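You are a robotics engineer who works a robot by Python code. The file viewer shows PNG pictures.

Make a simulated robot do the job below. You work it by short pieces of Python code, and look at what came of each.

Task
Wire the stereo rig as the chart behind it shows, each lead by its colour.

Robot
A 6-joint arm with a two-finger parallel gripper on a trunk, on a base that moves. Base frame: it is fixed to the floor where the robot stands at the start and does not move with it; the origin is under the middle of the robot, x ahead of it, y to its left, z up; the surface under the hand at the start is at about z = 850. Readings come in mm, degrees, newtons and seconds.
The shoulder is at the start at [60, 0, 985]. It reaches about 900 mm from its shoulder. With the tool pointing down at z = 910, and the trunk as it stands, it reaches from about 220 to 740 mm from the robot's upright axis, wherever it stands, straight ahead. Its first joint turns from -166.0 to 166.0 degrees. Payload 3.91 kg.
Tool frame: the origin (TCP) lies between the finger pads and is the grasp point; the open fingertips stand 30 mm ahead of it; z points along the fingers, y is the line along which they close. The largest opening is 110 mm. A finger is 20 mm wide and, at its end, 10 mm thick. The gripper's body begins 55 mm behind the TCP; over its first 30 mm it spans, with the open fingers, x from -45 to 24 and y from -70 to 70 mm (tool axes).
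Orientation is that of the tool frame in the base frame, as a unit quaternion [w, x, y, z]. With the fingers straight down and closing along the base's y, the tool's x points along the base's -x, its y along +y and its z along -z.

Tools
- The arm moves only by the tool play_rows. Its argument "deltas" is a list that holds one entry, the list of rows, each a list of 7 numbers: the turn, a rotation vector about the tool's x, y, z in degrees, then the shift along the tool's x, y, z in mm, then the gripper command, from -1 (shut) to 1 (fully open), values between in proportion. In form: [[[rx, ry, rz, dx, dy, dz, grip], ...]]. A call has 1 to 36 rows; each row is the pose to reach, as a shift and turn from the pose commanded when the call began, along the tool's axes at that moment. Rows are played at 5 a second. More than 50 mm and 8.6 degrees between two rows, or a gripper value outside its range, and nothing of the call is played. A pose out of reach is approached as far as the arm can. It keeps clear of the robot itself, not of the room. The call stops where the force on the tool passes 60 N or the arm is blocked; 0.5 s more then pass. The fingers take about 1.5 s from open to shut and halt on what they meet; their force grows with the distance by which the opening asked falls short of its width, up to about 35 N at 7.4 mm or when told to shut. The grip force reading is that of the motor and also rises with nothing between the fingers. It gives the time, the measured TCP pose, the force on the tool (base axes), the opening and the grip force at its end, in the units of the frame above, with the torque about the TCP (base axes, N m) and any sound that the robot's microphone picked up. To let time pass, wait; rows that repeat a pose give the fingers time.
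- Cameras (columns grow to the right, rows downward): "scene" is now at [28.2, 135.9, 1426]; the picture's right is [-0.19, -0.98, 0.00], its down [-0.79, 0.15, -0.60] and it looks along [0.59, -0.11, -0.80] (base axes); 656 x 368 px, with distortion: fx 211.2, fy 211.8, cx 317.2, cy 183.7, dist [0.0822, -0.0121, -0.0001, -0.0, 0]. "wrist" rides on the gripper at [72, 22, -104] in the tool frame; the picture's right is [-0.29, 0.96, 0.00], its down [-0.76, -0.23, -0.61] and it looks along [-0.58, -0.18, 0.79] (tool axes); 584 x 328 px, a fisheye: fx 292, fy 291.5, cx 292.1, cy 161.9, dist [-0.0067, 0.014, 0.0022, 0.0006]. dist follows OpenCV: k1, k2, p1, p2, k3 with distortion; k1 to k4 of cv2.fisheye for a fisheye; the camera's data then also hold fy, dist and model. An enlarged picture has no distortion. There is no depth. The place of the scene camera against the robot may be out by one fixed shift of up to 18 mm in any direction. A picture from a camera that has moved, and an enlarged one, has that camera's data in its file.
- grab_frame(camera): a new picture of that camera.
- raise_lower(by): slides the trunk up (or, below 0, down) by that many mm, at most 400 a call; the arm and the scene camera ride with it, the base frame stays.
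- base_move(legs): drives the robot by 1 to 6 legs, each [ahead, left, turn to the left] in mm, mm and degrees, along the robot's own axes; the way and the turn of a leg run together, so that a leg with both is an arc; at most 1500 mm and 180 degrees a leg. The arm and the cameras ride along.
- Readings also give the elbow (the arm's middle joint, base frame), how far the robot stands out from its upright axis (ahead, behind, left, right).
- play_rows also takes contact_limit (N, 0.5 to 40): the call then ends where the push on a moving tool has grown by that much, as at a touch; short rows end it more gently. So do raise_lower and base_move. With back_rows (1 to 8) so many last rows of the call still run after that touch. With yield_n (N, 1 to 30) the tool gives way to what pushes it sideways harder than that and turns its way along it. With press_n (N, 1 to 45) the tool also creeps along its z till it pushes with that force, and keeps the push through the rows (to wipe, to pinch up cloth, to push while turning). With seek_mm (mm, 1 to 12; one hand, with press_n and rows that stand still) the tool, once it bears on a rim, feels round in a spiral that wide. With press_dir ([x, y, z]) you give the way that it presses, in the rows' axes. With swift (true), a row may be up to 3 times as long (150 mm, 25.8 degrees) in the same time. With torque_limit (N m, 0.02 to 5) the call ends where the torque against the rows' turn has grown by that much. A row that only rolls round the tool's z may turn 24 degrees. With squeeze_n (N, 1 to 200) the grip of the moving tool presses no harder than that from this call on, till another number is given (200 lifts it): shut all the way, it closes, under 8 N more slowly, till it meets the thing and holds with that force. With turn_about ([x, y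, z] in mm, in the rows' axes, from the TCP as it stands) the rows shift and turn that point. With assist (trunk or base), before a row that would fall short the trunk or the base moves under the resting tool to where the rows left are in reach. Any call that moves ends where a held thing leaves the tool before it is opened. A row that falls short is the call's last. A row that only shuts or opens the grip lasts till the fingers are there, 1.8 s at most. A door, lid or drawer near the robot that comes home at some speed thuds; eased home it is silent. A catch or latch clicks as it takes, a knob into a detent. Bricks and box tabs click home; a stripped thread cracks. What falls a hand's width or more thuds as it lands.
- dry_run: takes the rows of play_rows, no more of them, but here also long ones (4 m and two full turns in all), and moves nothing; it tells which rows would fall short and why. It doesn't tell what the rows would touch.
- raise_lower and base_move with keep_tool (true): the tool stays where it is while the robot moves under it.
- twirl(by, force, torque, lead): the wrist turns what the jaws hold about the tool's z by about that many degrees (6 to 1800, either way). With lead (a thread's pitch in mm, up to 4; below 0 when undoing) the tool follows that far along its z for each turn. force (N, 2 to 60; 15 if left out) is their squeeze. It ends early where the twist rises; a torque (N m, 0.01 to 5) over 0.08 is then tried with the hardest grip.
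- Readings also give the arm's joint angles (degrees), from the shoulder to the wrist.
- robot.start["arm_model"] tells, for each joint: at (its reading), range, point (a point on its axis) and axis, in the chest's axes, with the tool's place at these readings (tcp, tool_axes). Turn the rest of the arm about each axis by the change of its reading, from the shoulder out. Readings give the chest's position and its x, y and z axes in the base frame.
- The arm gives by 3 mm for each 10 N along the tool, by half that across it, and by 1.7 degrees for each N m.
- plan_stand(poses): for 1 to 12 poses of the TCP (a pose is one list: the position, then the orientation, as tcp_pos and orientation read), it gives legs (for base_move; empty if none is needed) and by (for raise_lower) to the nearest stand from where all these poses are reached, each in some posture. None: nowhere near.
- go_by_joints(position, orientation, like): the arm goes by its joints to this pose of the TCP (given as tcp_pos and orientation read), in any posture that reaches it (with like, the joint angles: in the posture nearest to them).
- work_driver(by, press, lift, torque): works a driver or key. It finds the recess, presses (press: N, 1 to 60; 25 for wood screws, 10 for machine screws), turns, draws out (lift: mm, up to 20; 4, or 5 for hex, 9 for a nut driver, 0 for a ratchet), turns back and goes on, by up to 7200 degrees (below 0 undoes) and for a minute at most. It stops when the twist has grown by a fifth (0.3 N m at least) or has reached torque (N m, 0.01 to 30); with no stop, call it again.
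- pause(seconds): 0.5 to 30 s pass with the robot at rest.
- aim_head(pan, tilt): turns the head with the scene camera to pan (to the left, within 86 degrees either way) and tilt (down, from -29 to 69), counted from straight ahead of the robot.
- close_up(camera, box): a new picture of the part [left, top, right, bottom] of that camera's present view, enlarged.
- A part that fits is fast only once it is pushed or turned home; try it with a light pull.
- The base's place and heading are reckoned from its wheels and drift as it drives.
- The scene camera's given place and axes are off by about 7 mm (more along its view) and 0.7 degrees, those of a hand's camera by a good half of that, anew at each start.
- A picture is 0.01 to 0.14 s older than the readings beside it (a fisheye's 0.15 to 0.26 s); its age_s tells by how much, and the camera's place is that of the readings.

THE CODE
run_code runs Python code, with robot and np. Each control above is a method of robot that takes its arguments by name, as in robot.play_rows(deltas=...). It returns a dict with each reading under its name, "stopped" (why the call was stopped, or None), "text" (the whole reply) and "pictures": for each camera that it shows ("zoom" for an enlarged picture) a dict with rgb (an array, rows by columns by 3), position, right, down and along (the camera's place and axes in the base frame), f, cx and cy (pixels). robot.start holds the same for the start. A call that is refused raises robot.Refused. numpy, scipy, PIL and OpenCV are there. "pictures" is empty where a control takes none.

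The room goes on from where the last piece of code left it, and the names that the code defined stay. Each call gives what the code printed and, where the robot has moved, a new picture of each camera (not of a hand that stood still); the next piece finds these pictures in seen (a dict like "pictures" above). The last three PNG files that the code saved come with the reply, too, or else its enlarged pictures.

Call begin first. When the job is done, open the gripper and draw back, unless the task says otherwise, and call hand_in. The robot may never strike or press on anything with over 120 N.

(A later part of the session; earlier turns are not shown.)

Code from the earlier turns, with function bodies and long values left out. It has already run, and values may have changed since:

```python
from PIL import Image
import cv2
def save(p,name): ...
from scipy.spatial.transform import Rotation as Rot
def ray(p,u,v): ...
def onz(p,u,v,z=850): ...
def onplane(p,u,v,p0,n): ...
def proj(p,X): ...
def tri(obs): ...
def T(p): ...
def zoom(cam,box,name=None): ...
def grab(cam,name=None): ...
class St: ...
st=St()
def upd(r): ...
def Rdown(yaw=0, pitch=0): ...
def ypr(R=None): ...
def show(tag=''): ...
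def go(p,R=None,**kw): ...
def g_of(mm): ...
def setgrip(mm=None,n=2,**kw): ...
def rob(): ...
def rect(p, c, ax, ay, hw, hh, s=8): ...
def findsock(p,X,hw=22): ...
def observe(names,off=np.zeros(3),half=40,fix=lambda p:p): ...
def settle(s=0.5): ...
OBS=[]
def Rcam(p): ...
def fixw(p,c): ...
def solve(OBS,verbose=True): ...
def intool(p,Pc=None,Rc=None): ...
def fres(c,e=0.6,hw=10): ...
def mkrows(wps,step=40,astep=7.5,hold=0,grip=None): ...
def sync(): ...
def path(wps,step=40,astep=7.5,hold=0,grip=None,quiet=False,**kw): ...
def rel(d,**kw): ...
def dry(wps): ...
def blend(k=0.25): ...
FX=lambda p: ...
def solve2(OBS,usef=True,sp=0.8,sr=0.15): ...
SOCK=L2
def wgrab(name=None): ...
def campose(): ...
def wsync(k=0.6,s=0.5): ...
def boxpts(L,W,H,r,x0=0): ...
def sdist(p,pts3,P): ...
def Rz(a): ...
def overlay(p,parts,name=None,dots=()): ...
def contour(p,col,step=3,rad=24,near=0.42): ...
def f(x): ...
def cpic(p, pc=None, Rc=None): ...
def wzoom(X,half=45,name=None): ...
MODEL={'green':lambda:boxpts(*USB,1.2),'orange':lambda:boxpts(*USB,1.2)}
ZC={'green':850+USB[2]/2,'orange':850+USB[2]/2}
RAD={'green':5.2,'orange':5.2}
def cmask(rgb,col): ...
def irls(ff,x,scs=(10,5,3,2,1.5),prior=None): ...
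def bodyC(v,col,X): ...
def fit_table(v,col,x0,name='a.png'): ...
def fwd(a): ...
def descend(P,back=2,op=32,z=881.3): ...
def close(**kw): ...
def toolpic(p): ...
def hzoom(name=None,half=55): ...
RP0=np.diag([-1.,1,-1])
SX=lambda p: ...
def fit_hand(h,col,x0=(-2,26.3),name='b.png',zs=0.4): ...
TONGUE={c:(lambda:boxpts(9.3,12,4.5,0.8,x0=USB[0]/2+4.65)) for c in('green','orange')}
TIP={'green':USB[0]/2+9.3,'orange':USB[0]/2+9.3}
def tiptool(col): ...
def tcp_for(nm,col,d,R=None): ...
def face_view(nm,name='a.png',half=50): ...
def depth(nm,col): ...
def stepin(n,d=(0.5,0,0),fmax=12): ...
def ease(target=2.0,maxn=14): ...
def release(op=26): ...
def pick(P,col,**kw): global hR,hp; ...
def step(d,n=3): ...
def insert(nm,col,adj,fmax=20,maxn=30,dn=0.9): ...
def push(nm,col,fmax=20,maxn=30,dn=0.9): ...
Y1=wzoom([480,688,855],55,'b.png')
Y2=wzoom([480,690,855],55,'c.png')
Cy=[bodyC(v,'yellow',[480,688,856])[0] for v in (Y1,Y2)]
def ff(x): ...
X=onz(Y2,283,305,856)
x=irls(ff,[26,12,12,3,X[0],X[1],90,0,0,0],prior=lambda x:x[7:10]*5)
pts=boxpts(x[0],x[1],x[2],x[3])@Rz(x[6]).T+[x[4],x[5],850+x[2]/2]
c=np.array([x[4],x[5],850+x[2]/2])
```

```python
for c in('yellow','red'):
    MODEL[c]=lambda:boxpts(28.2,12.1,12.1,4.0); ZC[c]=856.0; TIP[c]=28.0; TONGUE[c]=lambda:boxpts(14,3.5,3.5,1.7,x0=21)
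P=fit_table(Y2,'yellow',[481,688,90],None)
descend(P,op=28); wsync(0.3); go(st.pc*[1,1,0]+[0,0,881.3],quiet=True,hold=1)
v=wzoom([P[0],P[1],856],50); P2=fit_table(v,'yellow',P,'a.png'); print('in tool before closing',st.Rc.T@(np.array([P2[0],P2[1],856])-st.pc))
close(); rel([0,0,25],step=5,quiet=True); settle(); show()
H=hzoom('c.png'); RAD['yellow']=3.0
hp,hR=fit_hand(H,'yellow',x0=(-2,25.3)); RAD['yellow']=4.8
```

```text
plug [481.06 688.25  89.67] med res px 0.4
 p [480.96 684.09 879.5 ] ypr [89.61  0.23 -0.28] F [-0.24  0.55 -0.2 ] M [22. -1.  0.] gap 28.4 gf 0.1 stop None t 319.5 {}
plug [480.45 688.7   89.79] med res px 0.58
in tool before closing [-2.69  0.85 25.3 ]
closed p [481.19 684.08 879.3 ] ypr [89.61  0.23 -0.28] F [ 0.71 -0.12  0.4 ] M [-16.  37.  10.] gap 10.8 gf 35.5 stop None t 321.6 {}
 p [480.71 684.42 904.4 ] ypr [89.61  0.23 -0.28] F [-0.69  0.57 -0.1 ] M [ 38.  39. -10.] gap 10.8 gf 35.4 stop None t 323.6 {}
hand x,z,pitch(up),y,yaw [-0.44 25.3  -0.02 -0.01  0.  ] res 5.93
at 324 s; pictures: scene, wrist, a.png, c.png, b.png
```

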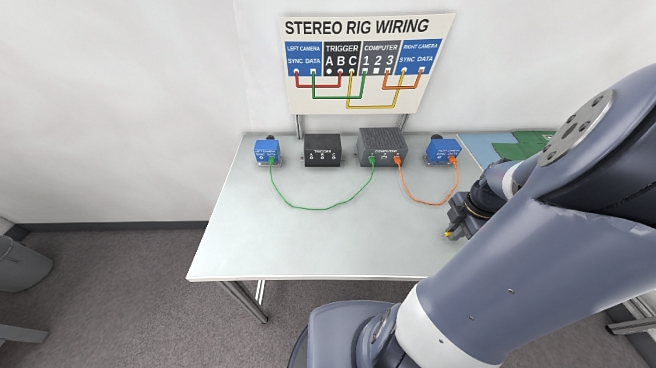

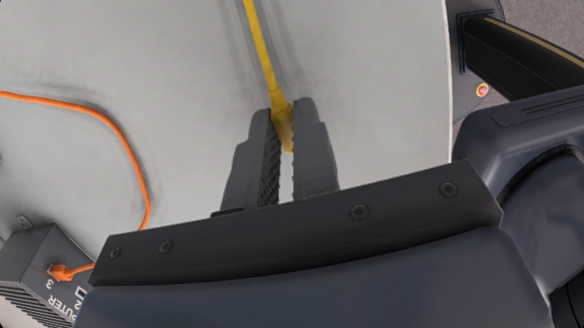

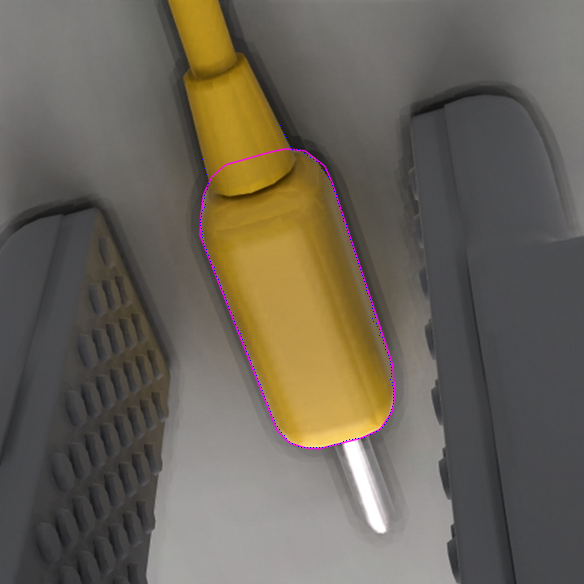

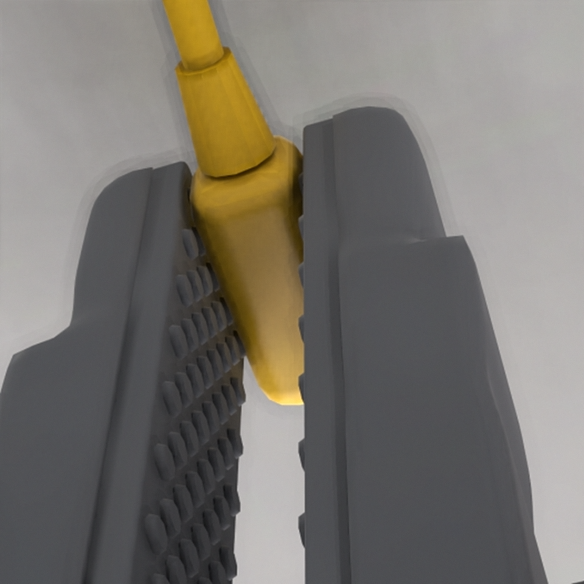

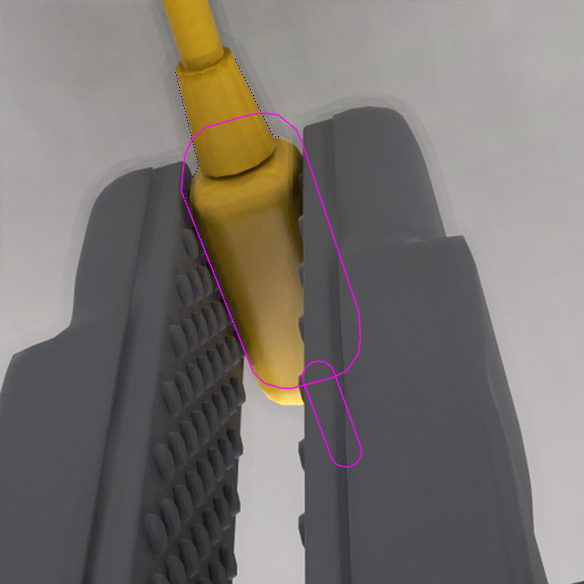

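```python
def fit_hand2(h,col,x0,name='b.png'):
    v=toolpic(h); B=MODEL[col]()
    m=cmask(v['rgb'],col).astype(np.uint8); cs,_=cv2.findContours(m,cv2.RETR_EXTERNAL,cv2.CHAIN_APPROX_NONE)
    C=max(cs,key=len)[::2,0].astype(float)
    fing=proj(v,[[10,st.gap/2-0.3,30],[10,st.gap/2-0.3,0]]); d=fing[1]-fing[0]; nrm=np.array([d[1],-d[0]])/np.linalg.norm(d)
    if nrm[0]<0: nrm=-nrm
    C=C[(C-fing[0])@nrm<-8]
    def pose(x): return np.array([x[0],x[3],x[1]]),RP0@Rot.from_euler('ZY',[x[4],-x[2]],degrees=True).as_matrix()
    def ff(x):
        p,R=pose(x); return sdist(v,B@R.T+p,C)
    xi=np.array([x0[0],x0[1],0,0,0]); C=C[np.abs(ff(xi))<12]
    x=irls(ff,xi,scs=(4,2,1.5),prior=lambda x:np.array([(x[0]-x0[0])/0.7,(x[1]-x0[1])/0.4,x[2]/1.0,x[3]/0.3,x[4]/0.5])*5)
    p,R=pose(x); im=overlay(v,[B@R.T+p,TONGUE[col]()@R.T+p])
    for a_,b_ in C.astype(int): im[b_,a_]=(0,0,255)
    if name: Image.fromarray(im).save(name)
    print('hand x,z,pitch(up),y,yaw',x,'res',np.median(np.abs(ff(x))).round(2))
    return p,R
hp,hR=fit_hand2(H,'yellow',(-2.69,25.3))
path([([490,800,915],Rdown(85)),([520,930,925],Rdown(65))],step=15,astep=6)
```

```text
hand x,z,pitch(up),y,yaw [-2.53 25.28  0.04 -0.05  0.21] res 1.67
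 p [519.32 929.23 924.4 ] ypr [65.18  0.23  0.28] F [ 0.6  -0.61  0.2 ] M [13. -5.  0.] gap 10.8 gf 34.8 stop None t 327.4 {}
at 327 s; pictures: scene, wrist, b.png
```

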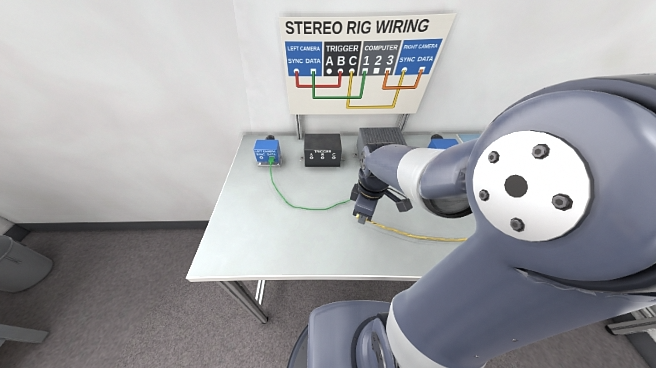

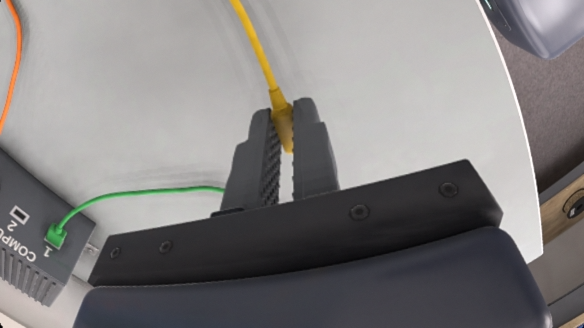

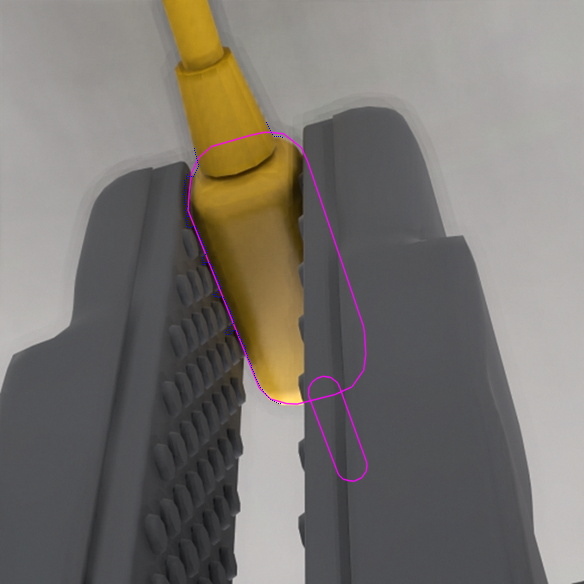

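```python
tg=tcp_for('C','yellow',12); print(tg)
path([([610,985,930],Rdown(35)),([700,1005,tg[2]],Rdown(10))],step=15,astep=6)
go(tg+[0,13.5,0],Rdown(-0.1),step=12,astep=5); print(wsync(0.4))
zf=face_view('C')
def ringoff(nm):
    z=wzoom(SOCK[nm],40); b,im=findsock(z,SOCK[nm]); print(nm,None if b is None else (b[1]-SOCK[nm],b[3],b[4]))
ringoff('B'); ringoff('A'); fit_hand2(hzoom(),'yellow',(hp[0],hp[2]))
```

```text
[ 742.84 1000.41  924.58]
 p [ 700.78 1003.99  923.1 ] ypr [10.18  0.24 -0.09] F [-0.06  0.63  0.2 ] M [14. 17. 10.] gap 10.8 gf 35.0 stop None t 331.2 {}
 p [ 742.45 1011.15  923.5 ] ypr [-0.05  0.27 -0.18] F [-0.37 -1.15  0.  ] M [  7. -41.  30.] gap 10.8 gf 34.3 stop None t 332.4 {}
[-1.16  0.36  0.29]
B (array([0.  , 1.09, 0.11]), np.float64(12.75), np.float64(12.875))
A (array([-0.  ,  1.38,  0.12]), np.float64(12.75), np.float64(12.875))
hand x,z,pitch(up),y,yaw [-2.51 25.29 -0.08  0.07  0.3 ] res 1.47
at 333 s; pictures: scene, wrist, a.png, b.png
```

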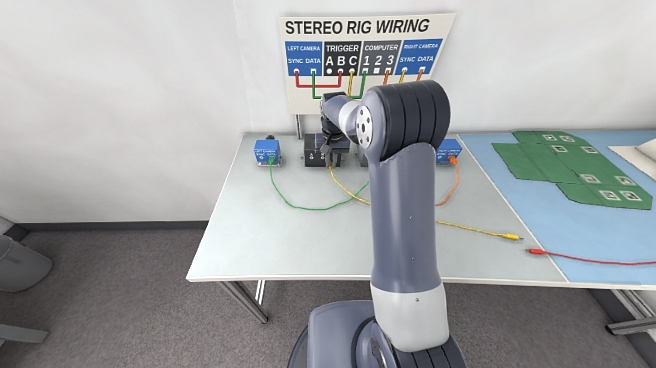

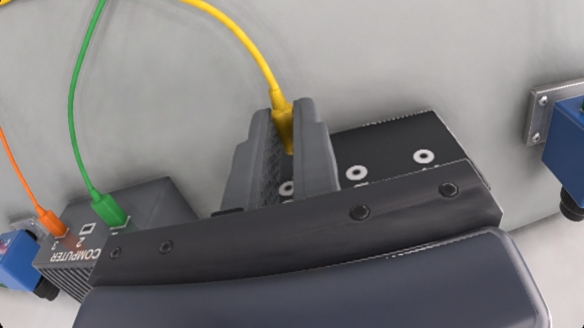

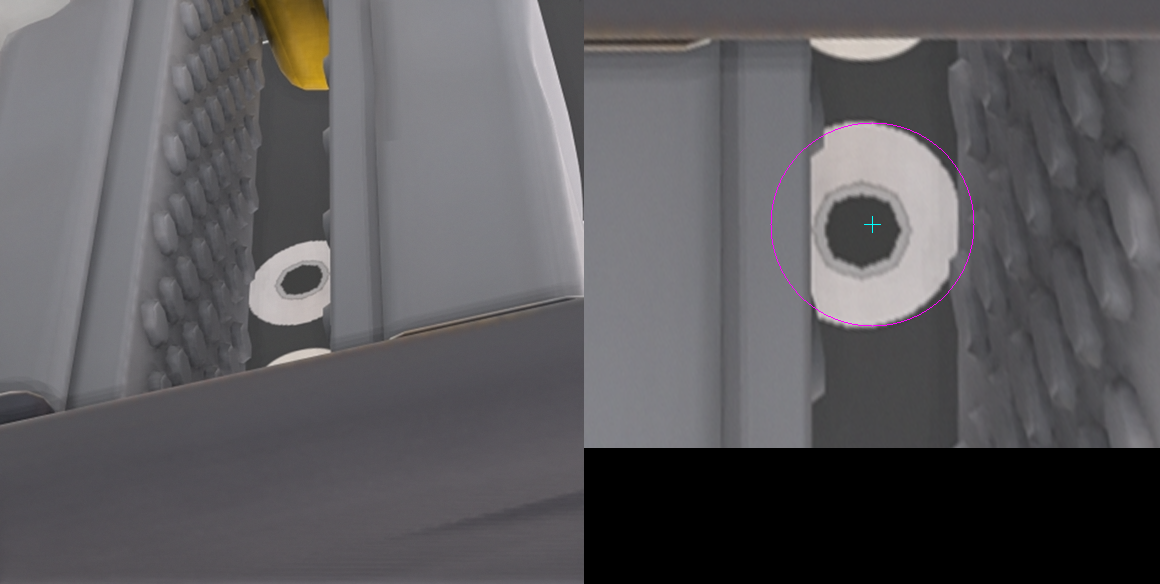

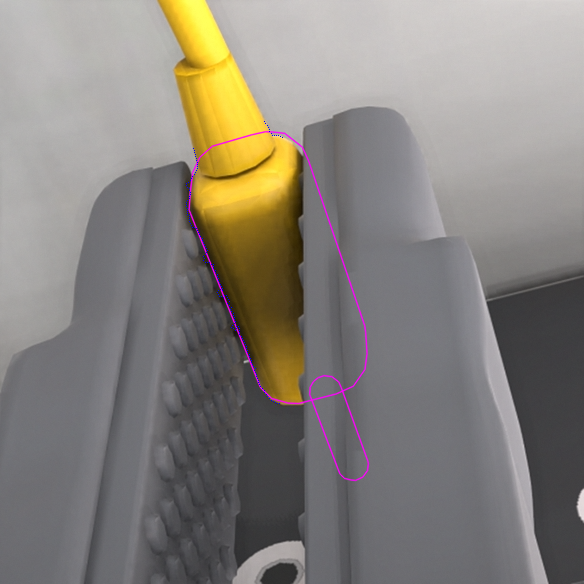

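```python
insert('C','yellow',np.array([0,0.65,0.3]),maxn=36)
```

```text
0 cmd [-1.5  0.6  0.4] meas [-2.1 -2.  -0.3] F [ 0.4  0.4 -1.2]  
1 cmd [-0.6  0.6  0.3] meas [-2.3 -2.1 -0.3] F [0.2 0.3 0.3]  
2 cmd [0.3 0.6 0.3] meas [ 0.1 -0.4 -0.1] F [-0.4 -0.6 -0.5]  
3 cmd [1.2 0.6 0.3] meas [ 0.4 -1.9 -1.6] F [-1.   0.2 -0.9]  
4 cmd [2.1 0.6 0.3] meas [ 0.9 -2.  -1.6] F [-1.1  0.9 -0.4]  
5 cmd [3.  0.6 0.3] meas [ 1.8 -0.4 -0.9] F [-2.1 -0.3 -0.1]  
6 cmd [3.9 0.6 0.3] meas [ 2.3 -0.6 -0.9] F [-3.5 -0.2 -1.6]  
7 cmd [4.8 0.6 0.2] meas [ 2.9  0.2 -0.2] F [-3.8  0.7 -0.1]  
8 cmd [5.7 0.6 0.2] meas [ 5.5 -1.6 -0.6] F [-3.7  1.3  0.5]  
9 cmd [6.6 0.7 0.2] meas [ 5.5 -0.8 -0.4] F [-3.1  0.6  1.2]  
10 cmd [7.5 0.7 0.2] meas [ 5.7 -0.8 -0.5] F [-3.   1.1 -0.9]  
11 cmd [8.4 0.7 0.2] meas [ 6.2 -0.4 -0.7] F [-3.8 -0.5  0.5]  
12 cmd [9.3 0.7 0.2] meas [ 6.4 -0.5 -0.7] F [-4.2  0.8 -0.2]  
13 cmd [10.2  0.7  0.2] meas [ 7.3 -1.8 -1.5] F [-7.1  0.9  0.8]  
14 cmd [11.1  0.7  0.2] meas [ 8.6 -1.8 -0.7] F [-9.   1.1  0.9]  
15 cmd [12.   0.7  0.2] meas [ 9.  -1.8 -0.7] F [-10.3   0.9   2.1]  
16 cmd [12.9  0.7  0.5] meas [ 9.1 -1.9 -0.6] F [-10.3   0.4   0.5]  
17 cmd [13.8  0.7  0.5] meas [ 8.3 -1.6  0.9] F [-12.9   0.9   0.7]  
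18 cmd [14.7  0.7  0.5] meas [10.2  0.3 -1.1] F [-8.5  0.9  0.2]  
19 cmd [15.6  0.7  0.5] meas [10.8  0.3 -1.1] F [-8.8  1.   0.4]  
20 cmd [16.5  0.7  0.5] meas [13.  -1.4 -0. ] F [-9.6  1.7  0. ]  
21 cmd [17.4  0.8  0.5] meas [13.2 -1.3 -0. ] F [-9.7  0.2 -0.4]  
22 cmd [18.3  0.8  0.5] meas [13.1 -1.3 -0.2] F [-12.    0.8   1. ]  
23 cmd [19.2  0.8  0.5] meas [13.2 -1.4 -0.1] F [-14.9   0.6  -0.2]  
24 cmd [20.1  0.8  0.5] meas [13.2 -1.3 -0.1] F [-18.4   1.1   0.8]  
25 cmd [21.   0.8  0.5] meas [13.2 -1.2 -0.1] F [-21.5   0.9   0.5]  
(array([13.14,  0.36,  0.59]), array([13.2 , -1.24, -0.1 ]))
at 359 s; pictures: scene, wrist, a.png
```

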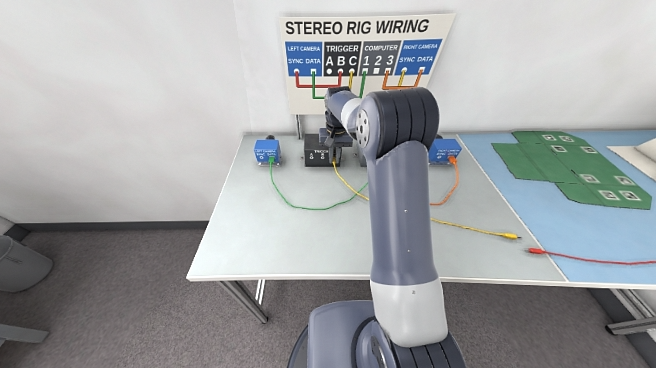

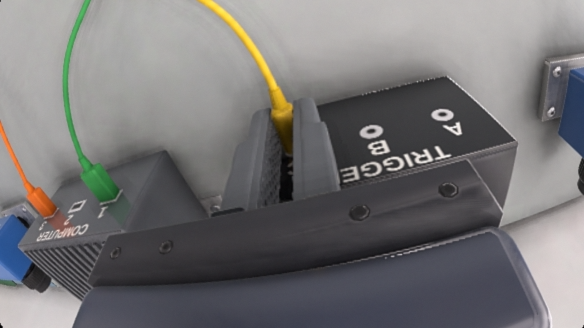

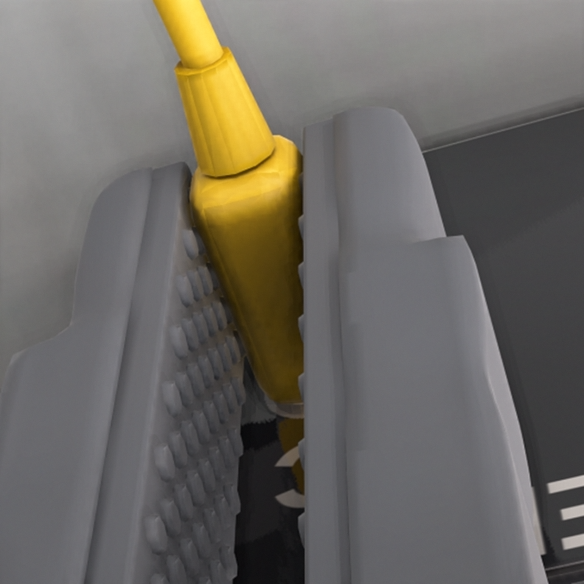

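```python
ease(2.0); release(op=21)
S=SX(grab('scene')); a_=onz(S,521,238,856); b_=onz(S,501,235,856); c_=onz(S,511,236.3,856); yw=np.degrees(np.arctan2(*(a_-b_)[[1,0]])); print(c_,yw)
go([735,1045,965],Rdown(-35,15),grip=g_of(70)); print(wsync(0.5))
wzoom(SOCK['C']-[15,0,0],45,'a.png')
path([([600,750,1000],Rdown(-60)),([c_[0],c_[1]+2,910],Rdown(yw))],grip=g_of(40)); print(wsync(0.5))
v=wzoom(c_,55); P=fit_table(v,'yellow',[c_[0],c_[1],yw],'b.png')
```

```text
0 pc [ 773.24 1001.26  925.01] p [768.3  999.18 924.7 ] F [-12.72   1.81  -0.4 ] M [ 54. 297.  30.] None []
0 pc [ 770.74 1001.26  925.01] p [768.07 999.19 924.6 ] F [-7.6   1.12 -0.2 ] M [ 36. 191. -10.] None []
0 pc [ 768.62 1001.26  925.01] p [767.98 999.15 924.5 ] F [-3.26  1.18 -0.9 ] M [49. 87. 10.] None []
0 pc [ 767.47 1001.26  925.01] p [767.98 999.15 924.4 ] F [-0.08  1.17 -0.1 ] M [ 24.  44. -20.] None []
0 pc [ 767.01 1001.26  925.01] p [767.85 999.2  924.4 ] F [ 2.47  1.09 -0.4 ] M [ 44. -24.  40.] None []
0 pc [ 767.81 1001.26  925.01] p [767.89 999.11 924.4 ] F [0.08 1.79 0.  ] M [ 30. -19.  40.] None []
grip p [768.   998.61 924.5 ] ypr [-0.05  0.16 -0.2 ] F [ 0.09 -0.94  0.2 ] M [-31.  -3. -20.] gap 20.8 gf 0.1 stop None t 365.5 {}
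 p [755.31 999.12 974.8 ] ypr [ 0.08  0.27 -0.18] F [-0.44  0.24 -0.1 ] M [ -5. -13. -10.] gap 20.8 gf 0.0 stop None t 367.6 {}
[492.   512.49 856.  ] -99.70206661803836
 p [ 734.58 1044.52  964.2 ] ypr [-35.4   14.87   0.13] F [ 0.4  -0.15  0.1 ] M [-13.   5.   0.] gap 70.3 gf 0.1 stop None t 369.1 {}
[0.46 0.91 0.22]
 p [491.7  511.17 909.4 ] ypr [-99.53  -0.47  -0.14] F [-0.2  -0.53  0.2 ] M [  0.   0. -20.] gap 40.2 gf 0.1 stop None t 373.3 {}
[-0.54 -0.46 -0.37]
plug [ 493.01  512.62 -102.  ] med res px 0.33
at 374 s; pictures: scene, wrist, a.png, b.png
```

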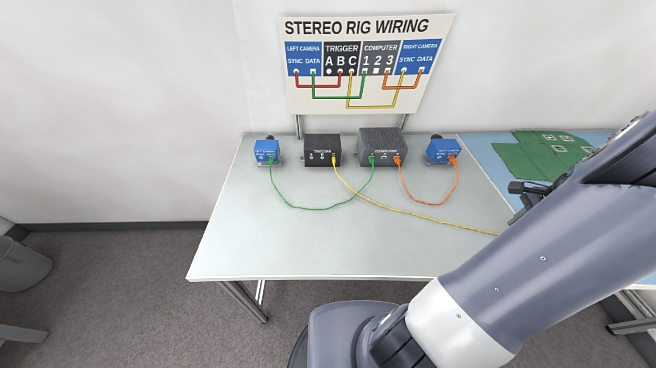

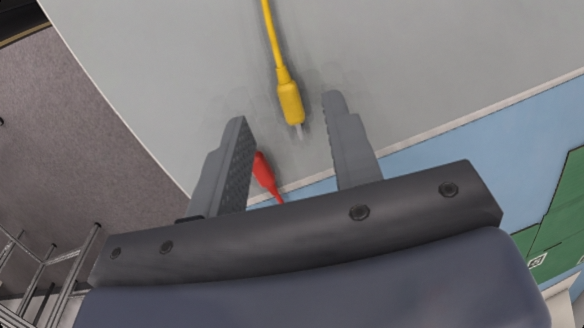

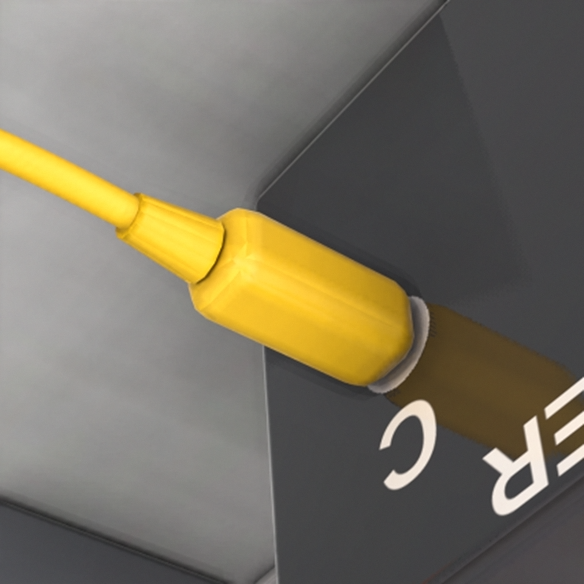

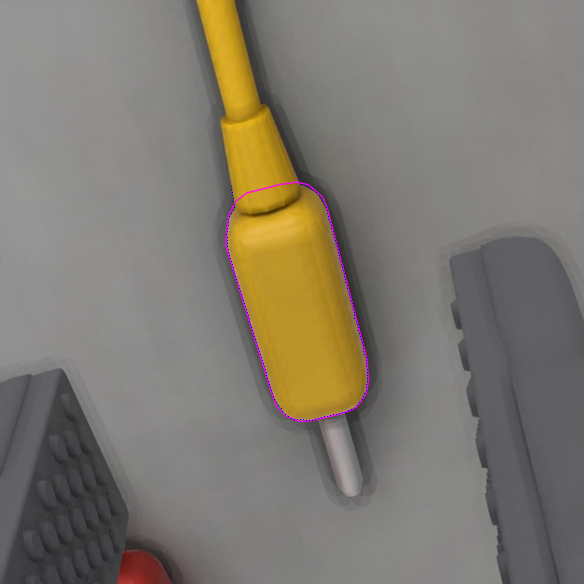

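```python
def pickj(P,col):
    global hp,hR
    descend(P,op=26); wsync(0.3); go(st.pc*[1,1,0]+[0,0,881.3],quiet=True,hold=1)
    v=wzoom([P[0],P[1],856],50); P2=fit_table(v,col,P,None); q=st.Rc.T@(np.array([P2[0],P2[1],856])-st.pc); print('in tool before closing',q)
    close(); rel([0,0,25],step=5,quiet=True); settle(); show()
    hp,hR=fit_hand2(hzoom(),col,(q[0],25.3))
pickj(P,'yellow')
tg=tcp_for('RS','yellow',12); print(tg)
path([([560,570,928],Rdown(-55)),([680,615,tg[2]+2],Rdown(-12))],step=15,astep=6)
go(tg+[0,13.5,0],Rdown(-0.1),step=12,astep=5); print(wsync(0.4))
zf=face_view('RS'); hp,hR=fit_hand2(hzoom(),'yellow',(hp[0],hp[2]))
```

```text
p [493.53 512.96 881.6 ] ypr [-101.89   -0.      0.  ] F [-0.35 -0.7   0.7 ] M [ 12. -27. -30.] gap 26.2 gf 0.0 stop None t 376.5 {}
plug [ 492.77  512.03 -101.97] med res px 0.76
in tool before closing [-2.84  0.12 25.3 ]
closed p [495.05 511.01 880.4 ] ypr [-101.89   -0.      0.  ] F [-0.91 -0.4   0.3 ] M [ 19.  30. -20.] gap 11.0 gf 34.2 stop None t 378.7 {}
 p [493.72 512.28 904.5 ] ypr [-101.89   -0.      0.  ] F [ 0.25 -0.33 -0.8 ] M [9. 4. 0.] gap 11.0 gf 35.4 stop None t 380.5 {}
hand x,z,pitch(up),y,yaw [-2.67 25.36  0.02  0.15  0.25] res 2.4
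[741.84 612.09 924.82]
 p [680.95 613.09 926.7 ] ypr [-12.26   0.14  -0.07] F [-0.33  0.51 -0.4 ] M [-14. -17. -30.] gap 11.0 gf 34.9 stop None t 384.5 {}
 p [742.36 623.07 924.7 ] ypr [-0.28  0.25 -0.06] F [ 0.19 -0.68 -0.7 ] M [ -5. -13.  10.] gap 11.0 gf 35.1 stop None t 386.6 {}
[ 1.95 -3.46  0.57]
hand x,z,pitch(up),y,yaw [-2.58 25.42 -0.08  0.17  0.3 ] res 1.63
at 387 s; pictures: scene, wrist, a.png, b.png
```

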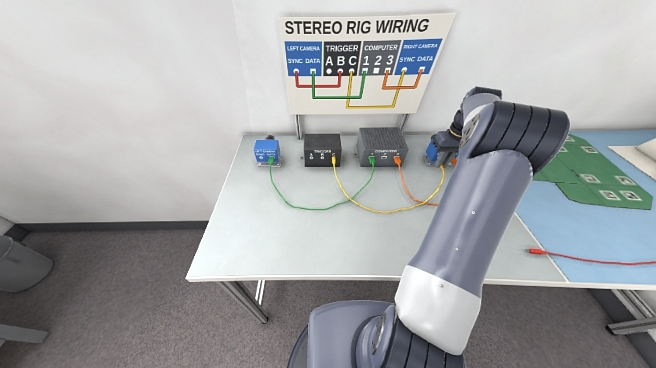

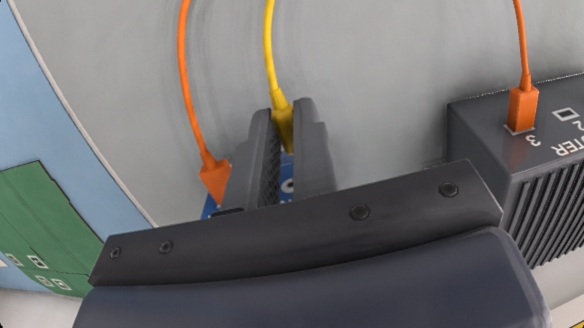

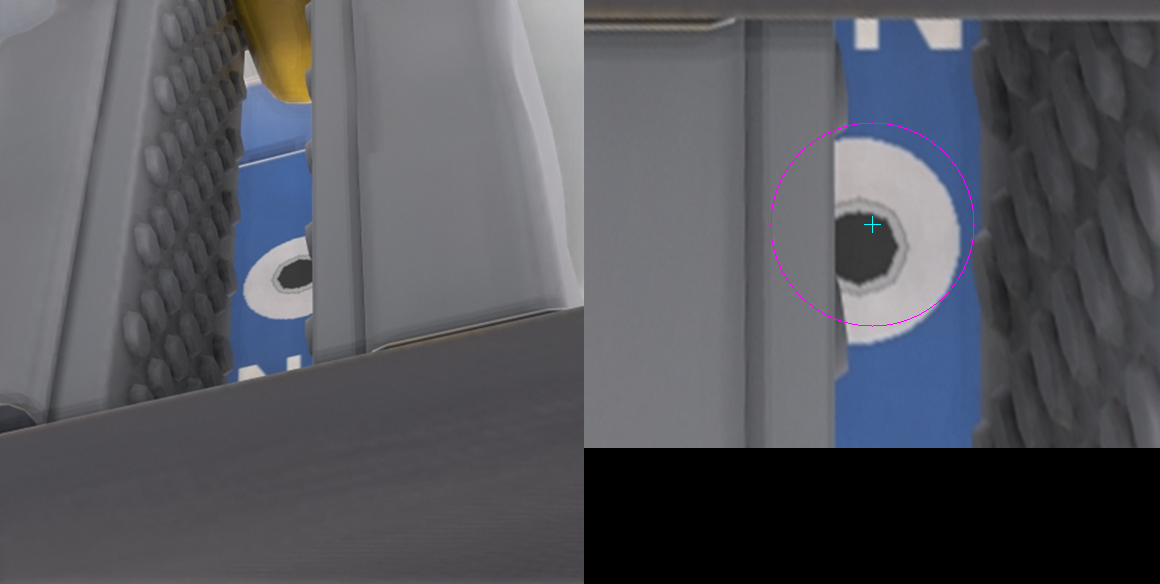

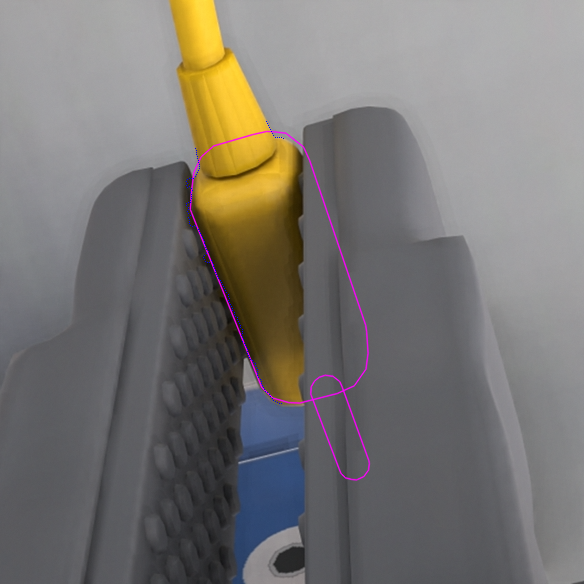

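```python
insert('RS','yellow',np.array([-1.0,0.85,0.3]),maxn=36)
```

```text
0 cmd [-2.6  0.8  0.3] meas [-3.3  0.4 -0.1] F [-0.2 -0.5  0.3]  
1 cmd [-1.7  0.8  0.3] meas [-0.5  0.5  0.6] F [-0.1  0.7  0.1]  
2 cmd [-0.8  0.8  0.3] meas [-0.5  0.5  0.6] F [ 0.6 -0.8 -0.4]  
3 cmd [0.1 0.8 0.3] meas [ 0.5 -1.6  1.3] F [ 0.5  0.3 -0.4]  
4 cmd [1.  0.8 0.3] meas [ 0.4 -0.1  0.6] F [-0.7 -0.3 -0.6]  
5 cmd [1.9 0.8 0.3] meas [ 0.7 -0.4 -1. ] F [-1.3  0.2 -1.7]  
6 cmd [2.8 0.8 0.1] meas [ 1.3 -0.4 -1. ] F [-1.5  0.4 -0.8]  
7 cmd [3.7 0.8 0.1] meas [ 1.7 -0.9  0.1] F [-3.4  0.9 -0.4]  
8 cmd [4.6 0.8 0.1] meas [ 3.5  0.3 -1.3] F [-4.7  1.1 -0.2]  
9 cmd [5.5 0.8 0.1] meas [ 3.9  0.3 -1.3] F [-4.5  0.2  0.8]  
10 cmd [6.4 0.8 0.1] meas [ 6.6 -1.3 -1.1] F [-2.8  0.3  0.1]  
11 cmd [7.3 0.8 0.1] meas [ 6.6 -1.3 -1.1] F [-2.6  1.4  0. ]  
12 cmd [8.2 0.9 0.1] meas [ 6.3 -0.7 -1.2] F [-5.5  0.8  0.4]  
13 cmd [9.1 0.9 0.1] meas [ 7.1 -0.2  0.5] F [-5.6  2.   0.1]  
14 cmd [10.   1.   0.1] meas [ 7.3 -0.2  0.4] F [-6.4  1.1 -0.5]  
15 cmd [10.9  1.   0.1] meas [ 7.4 -0.3  0.4] F [-8.4  0.8  0. ]  
16 cmd [11.8  1.   0.1] meas [ 7.4 -2.6 -1.4] F [-8.8  2.  -0.3]  
17 cmd [12.7  1.2  0.1] meas [ 7.4 -2.7 -1.6] F [-10.5   0.2   1. ]  
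18 cmd [13.6  1.2  0.1] meas [ 8.5 -0.1 -1.9] F [-11.8  -0.8  -0.1]  
19 cmd [14.5  1.2  0.1] meas [10.6 -1.1 -1.2] F [-10.    1.5  -0.3]  
20 cmd [15.4  1.2  0.1] meas [11.1 -0.5 -0.3] F [-9.2  1.6  0.1]  
21 cmd [16.3  1.3  0.1] meas [11.5 -0.5 -0.4] F [-7.9 -0.4  0.7]  
22 cmd [17.2  1.3  0.1] meas [12.6  0.1 -0.4] F [-9.9  0.2 -0.2]  
23 cmd [18.1  1.3  0.1] meas [12.6  0.1 -0.4] F [-12.9   1.9   0.7]  
24 cmd [19.   1.5  0.1] meas [12.6  0.  -0.4] F [-15.5   1.1   0.8]  
25 cmd [19.9  1.5  0.1] meas [12.7  0.1 -0.5] F [-18.2   0.4   1.1]  
26 cmd [20.8  1.5  0.2] meas [12.5  0.1 -0.5] F [-20.4   1.4  -0.1]  
(array([12.65,  0.62, -0.38]), array([12.54,  0.1 , -0.51]))
at 414 s; pictures: scene, wrist, a.png
```

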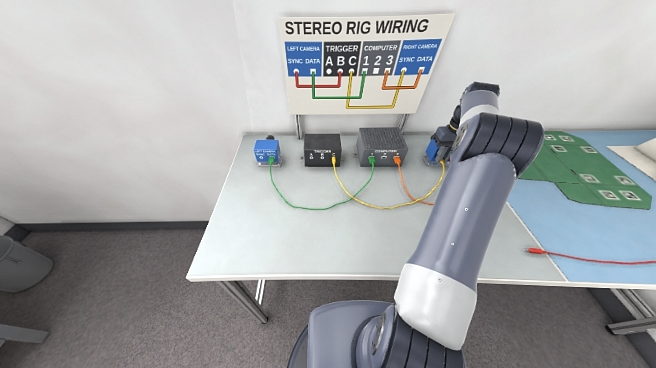

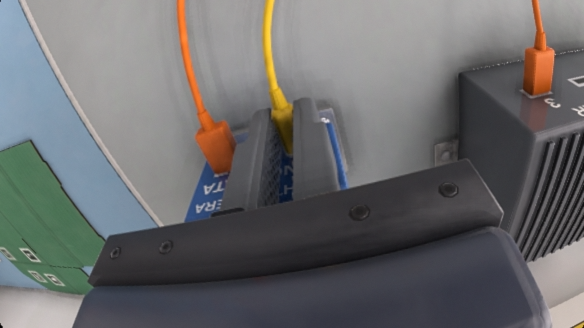

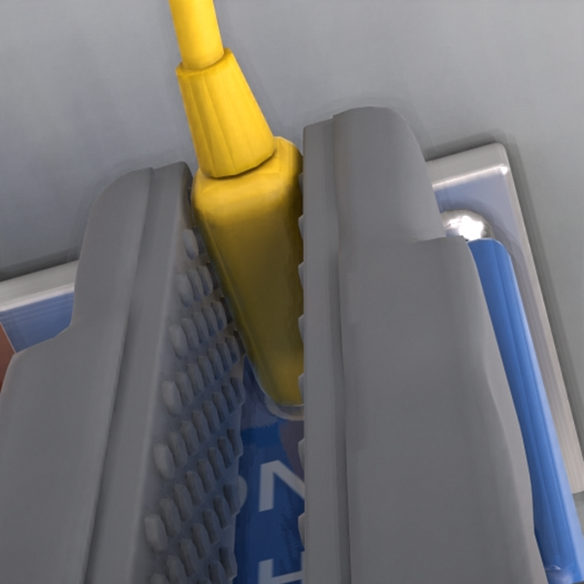

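```python
ease(2.0); release(op=19)
S=SX(grab('scene')); a_=onz(S,528,250,856); b_=onz(S,546,252,856); c_=onz(S,536,251,856); yw=np.degrees(np.arctan2(*(a_-b_)[[1,0]])); print(c_,yw)
go([735,650,965],Rdown(-35,15),grip=g_of(70)); print(wsync(0.5))
wzoom(SOCK['RS']-[15,12,0],50,'a.png')
print(dry([([600,560,1000],Rdown(30)),([c_[0],c_[1]-2,910],Rdown(yw))]))
path([([600,560,1000],Rdown(30)),([c_[0],c_[1]-2,910],Rdown(yw))],grip=g_of(40)); print(wsync(0.5))
v=wzoom(c_,55); P=fit_table(v,'red',[c_[0],c_[1],yw],'b.png'); print(st.r['joint angles'])
```

```text
0 pc [772.22 613.59 925.08] p [766.83 612.24 924.9 ] F [-12.81  -0.2    0.2 ] M [ -8. 314.  10.] None []
0 pc [769.72 613.59 925.08] p [766.73 612.2  924.8 ] F [-7.55 -0.49  0.9 ] M [-11. 247. -10.] None []
0 pc [767.62 613.59 925.08] p [766.6  612.25 924.7 ] F [-2.87 -0.94 -1.1 ] M [-23. 176. -10.] None []
0 pc [766.55 613.59 925.08] p [766.56 612.34 924.6 ] F [-0.18 -2.81 -0.9 ] M [-58. 106. -50.] None []
0 pc [766.07 613.59 925.08] p [766.43 612.4  924.5 ] F [ 2.71 -3.17 -1.4 ] M [-58.   7. -70.] None []
0 pc [766.87 613.59 925.08] p [766.43 612.4  924.6 ] F [ 1.88 -2.78 -2.  ] M [-70.  35. -70.] None []
grip p [766.19 611.96 926.3 ] ypr [ 0.08  0.02 -0.11] F [-0.14 -0.17  0.1 ] M [-36.   6. -30.] gap 18.8 gf 0.2 stop None t 420.7 {}
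 p [754.61 612.42 975.  ] ypr [ 0.08  0.02 -0.11] F [ 0.01 -0.76  0.2 ] M [-9. -4. 10.] gap 18.8 gf 0.1 stop None t 423.1 {}
[450.11 475.63 856.  ] 83.94656006776346
 p [733.18 648.54 965.5 ] ypr [-34.71  15.27   0.  ] F [ 0.45 -0.02  0.1 ] M [54.  2. 20.] gap 69.7 gf 0.1 stop None t 424.7 {}
[-0.37 -1.28 -0.21]
every row is in reach
 p [448.86 473.53 910.  ] ypr [83.95 -0.26  0.02] F [-0.5  -0.11  0.3 ] M [ -9.  -4. -30.] gap 39.6 gf 0.1 stop None t 429.6 {}
[1.09 0.64 1.58]
plug [450.96 472.41  84.33] med res px 0.57
[61.3, 38.3, 0.0, 77.6, -0.1, 64.0, -145.3]
at 430 s; pictures: scene, wrist, a.png, b.png
```

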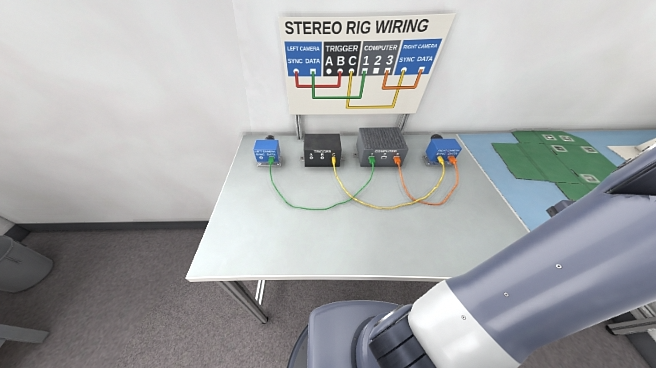

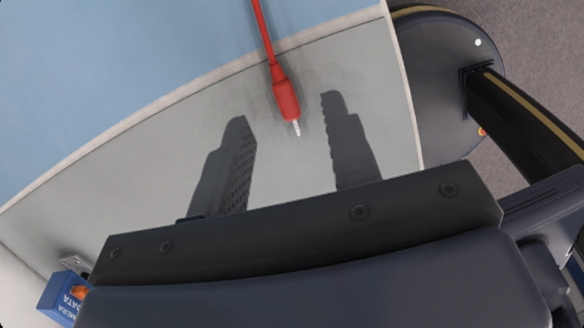

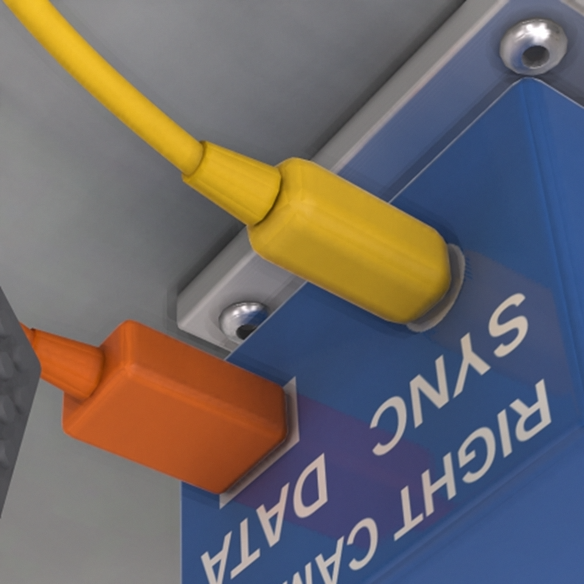

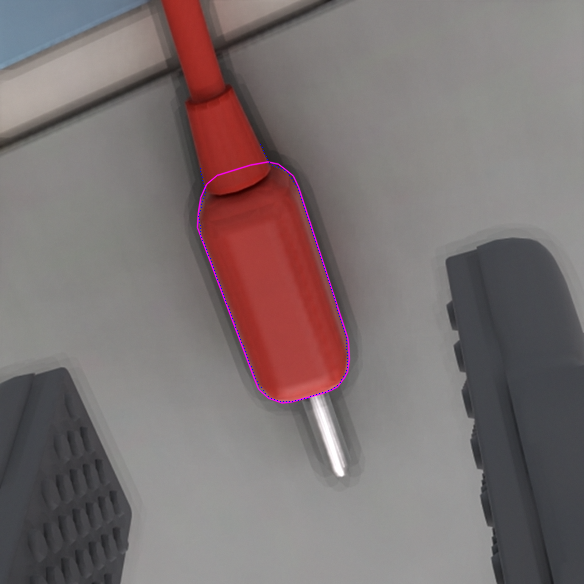

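```python
pickj(P,'red')
go([480,750,910],Rdown(87),step=15)
go([485,1160,910],Rdown(88),step=15)
```

```text
p [449.65 469.51 879.9 ] ypr [84.52  0.51 -0.03] F [-0.52 -0.56  0.5 ] M [-3. 31. 20.] gap 25.5 gf 0.1 stop None t 431.9 {}
plug [451.05 473.16  84.23] med res px 1.51
in tool before closing [-3.06  0.11 25.3 ]
closed p [450.74 469.77 880.4 ] ypr [84.42  0.26 -0.02] F [ 0.53 -0.2   1.7 ] M [-10. -26. -20.] gap 10.9 gf 35.2 stop None t 434.1 {}
 p [449.59 469.15 905.2 ] ypr [84.52  0.31  0.08] F [-0.28 -0.34 -0.5 ] M [-22.   1. -30.] gap 10.9 gf 34.9 stop None t 436.2 {}
hand x,z,pitch(up),y,yaw [-2.61 25.37  0.12 -0.    0.01] res 0.83
 p [480.07 750.17 908.3 ] ypr [86.88  0.45 -0.14] F [-0.06  0.63  0.6 ] M [  8. -18.  40.] gap 10.9 gf 35.1 stop None t 440.6 {}
 p [ 485.02 1159.64  910.8 ] ypr [87.86  0.19 -0.12] F [-0.15 -0.4  -0.1 ] M [-27. -12.  10.] gap 10.9 gf 35.3 stop None t 447.1 {}
at 447 s; pictures: scene, wrist, b.png
```

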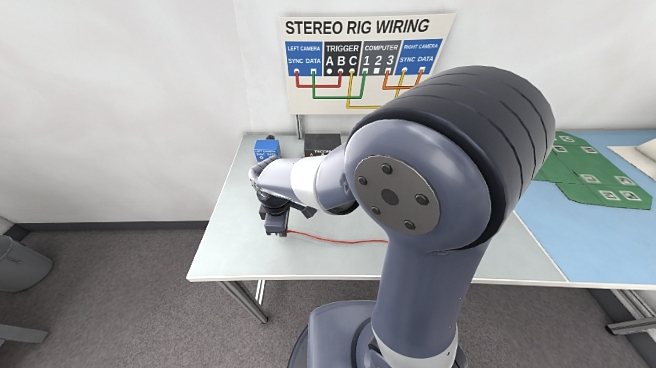

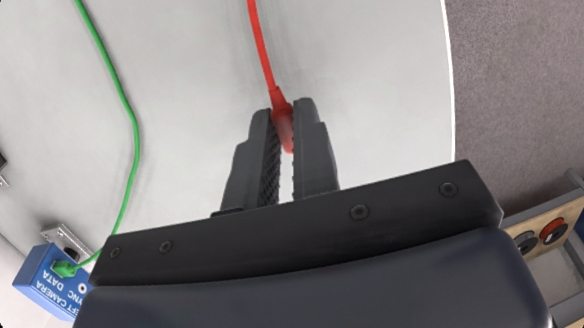

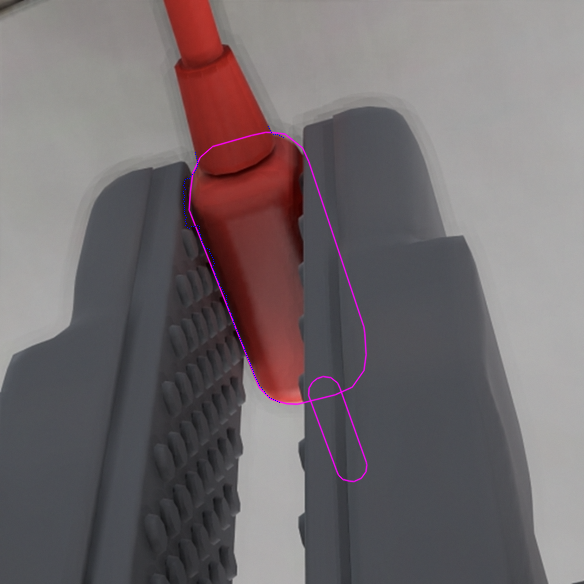

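```python
r0=rob(); upd(robot.base_move(legs=[[0,110,0]])); r1=rob(); print(r0,r1); show()
st.pc=st.pc+(r1[0]-r0[0]); print(wsync(0.7))
path([([560,1290,950],Rdown(55,0)),([680,1295,960],Rdown(10,12))],step=15,astep=6); print(wsync(0.4))
OBS2=OBS; OBS=[]
observe(['LS','A','B'],fix=FX)
```

```text
(array([152.8 , 906.27,   0.  ]), 0.05000000000000071) (array([ 153.34, 1012.89,    0.  ]), 0.15000000000000213)
 p [ 484.04 1268.21  909.8 ] ypr [87.96 -0.12 -0.19] F [-1.   -0.22 -0.3 ] M [46. 20. 10.] gap 10.9 gf 34.8 stop None t 448.6 {}
[-0.26  3.16  0.72]
 p [ 678.86 1294.21  958.7 ] ypr [10.45 12.27 -0.06] F [-0.67  0.03  0.5 ] M [24. 44.  0.] gap 10.9 gf 34.9 stop None t 452.6 {}
[-0.51  0.55 -0.29]
[('LS', None), ('A', [785.6, 1082.1, 898.5], np.float64(12.8), np.float64(12.8)), ('B', [785.5, 1039.8, 898.6], np.float64(12.9), np.float64(12.9))]
at 453 s; pictures: scene, wrist, 679_zoom.png, 680_zoom.png, 681_zoom.png
```

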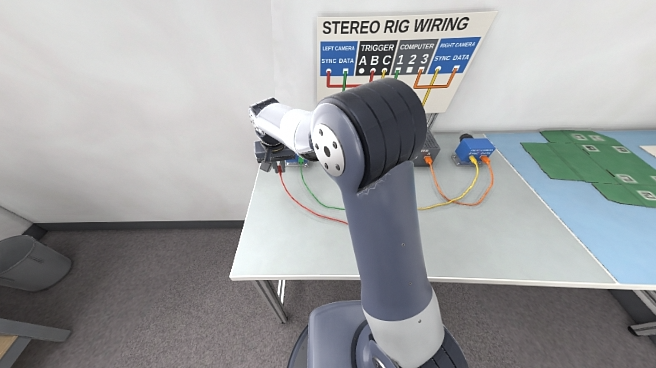

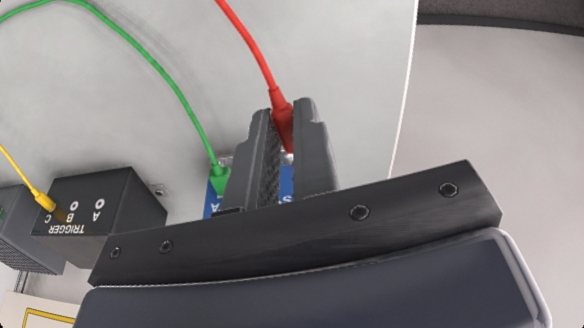

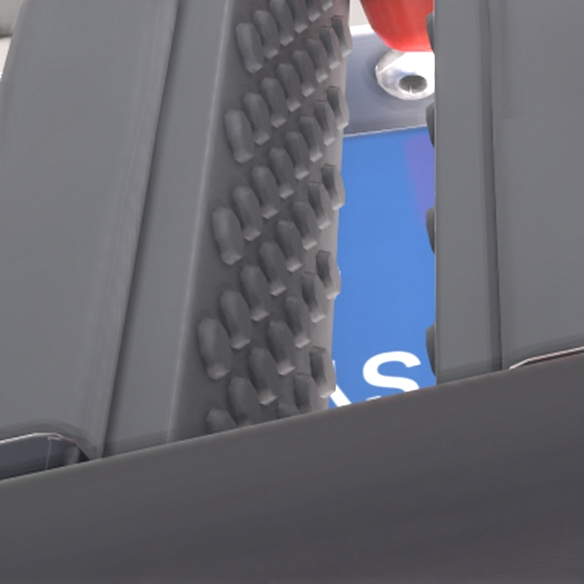

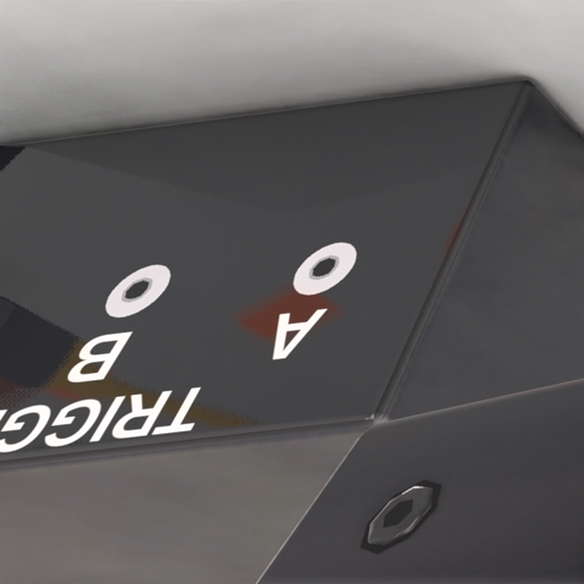

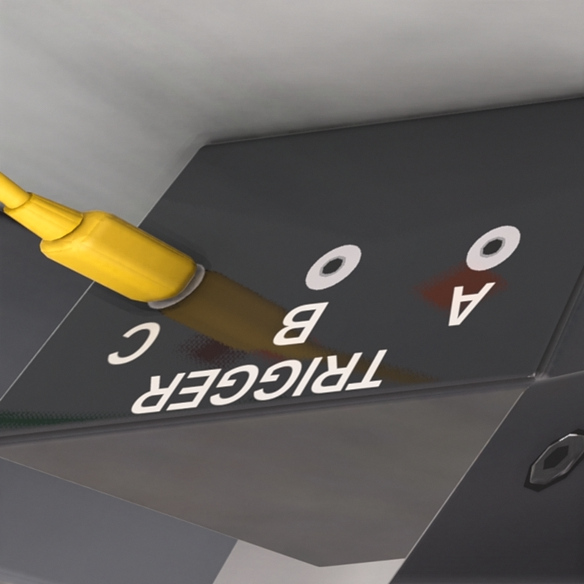

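```python
for k in SOCK: SOCK[k]=SOCK[k]+[-0.9,-1.0,0]
tg=tcp_for('LS','red',12); print(tg)
path([([715,1288,930],Rdown(3)),(tg+[0,13.5,0],Rdown(-0.1))],step=12,astep=5); print(wsync(0.4))
zf=face_view('LS'); ringoff('A'); hp,hR=fit_hand2(hzoom(),'red',(hp[0],hp[2]))
```

```text
[ 742.91 1271.64  923.99]
 p [ 740.77 1287.25  924.6 ] ypr [ 0.31 -0.09 -0.14] F [-0.06 -0.36  0.3 ] M [ 28.  34. -20.] gap 10.9 gf 35.3 stop None t 455.5 {}
[-1.37  1.2   0.35]
A (array([ 0.  , -1.43, -0.88]), np.float64(12.875), np.float64(12.75))
hand x,z,pitch(up),y,yaw [-2.57 25.37 -0.21  0.    0.27] res 1.06
at 456 s; pictures: scene, wrist, a.png, b.png
```

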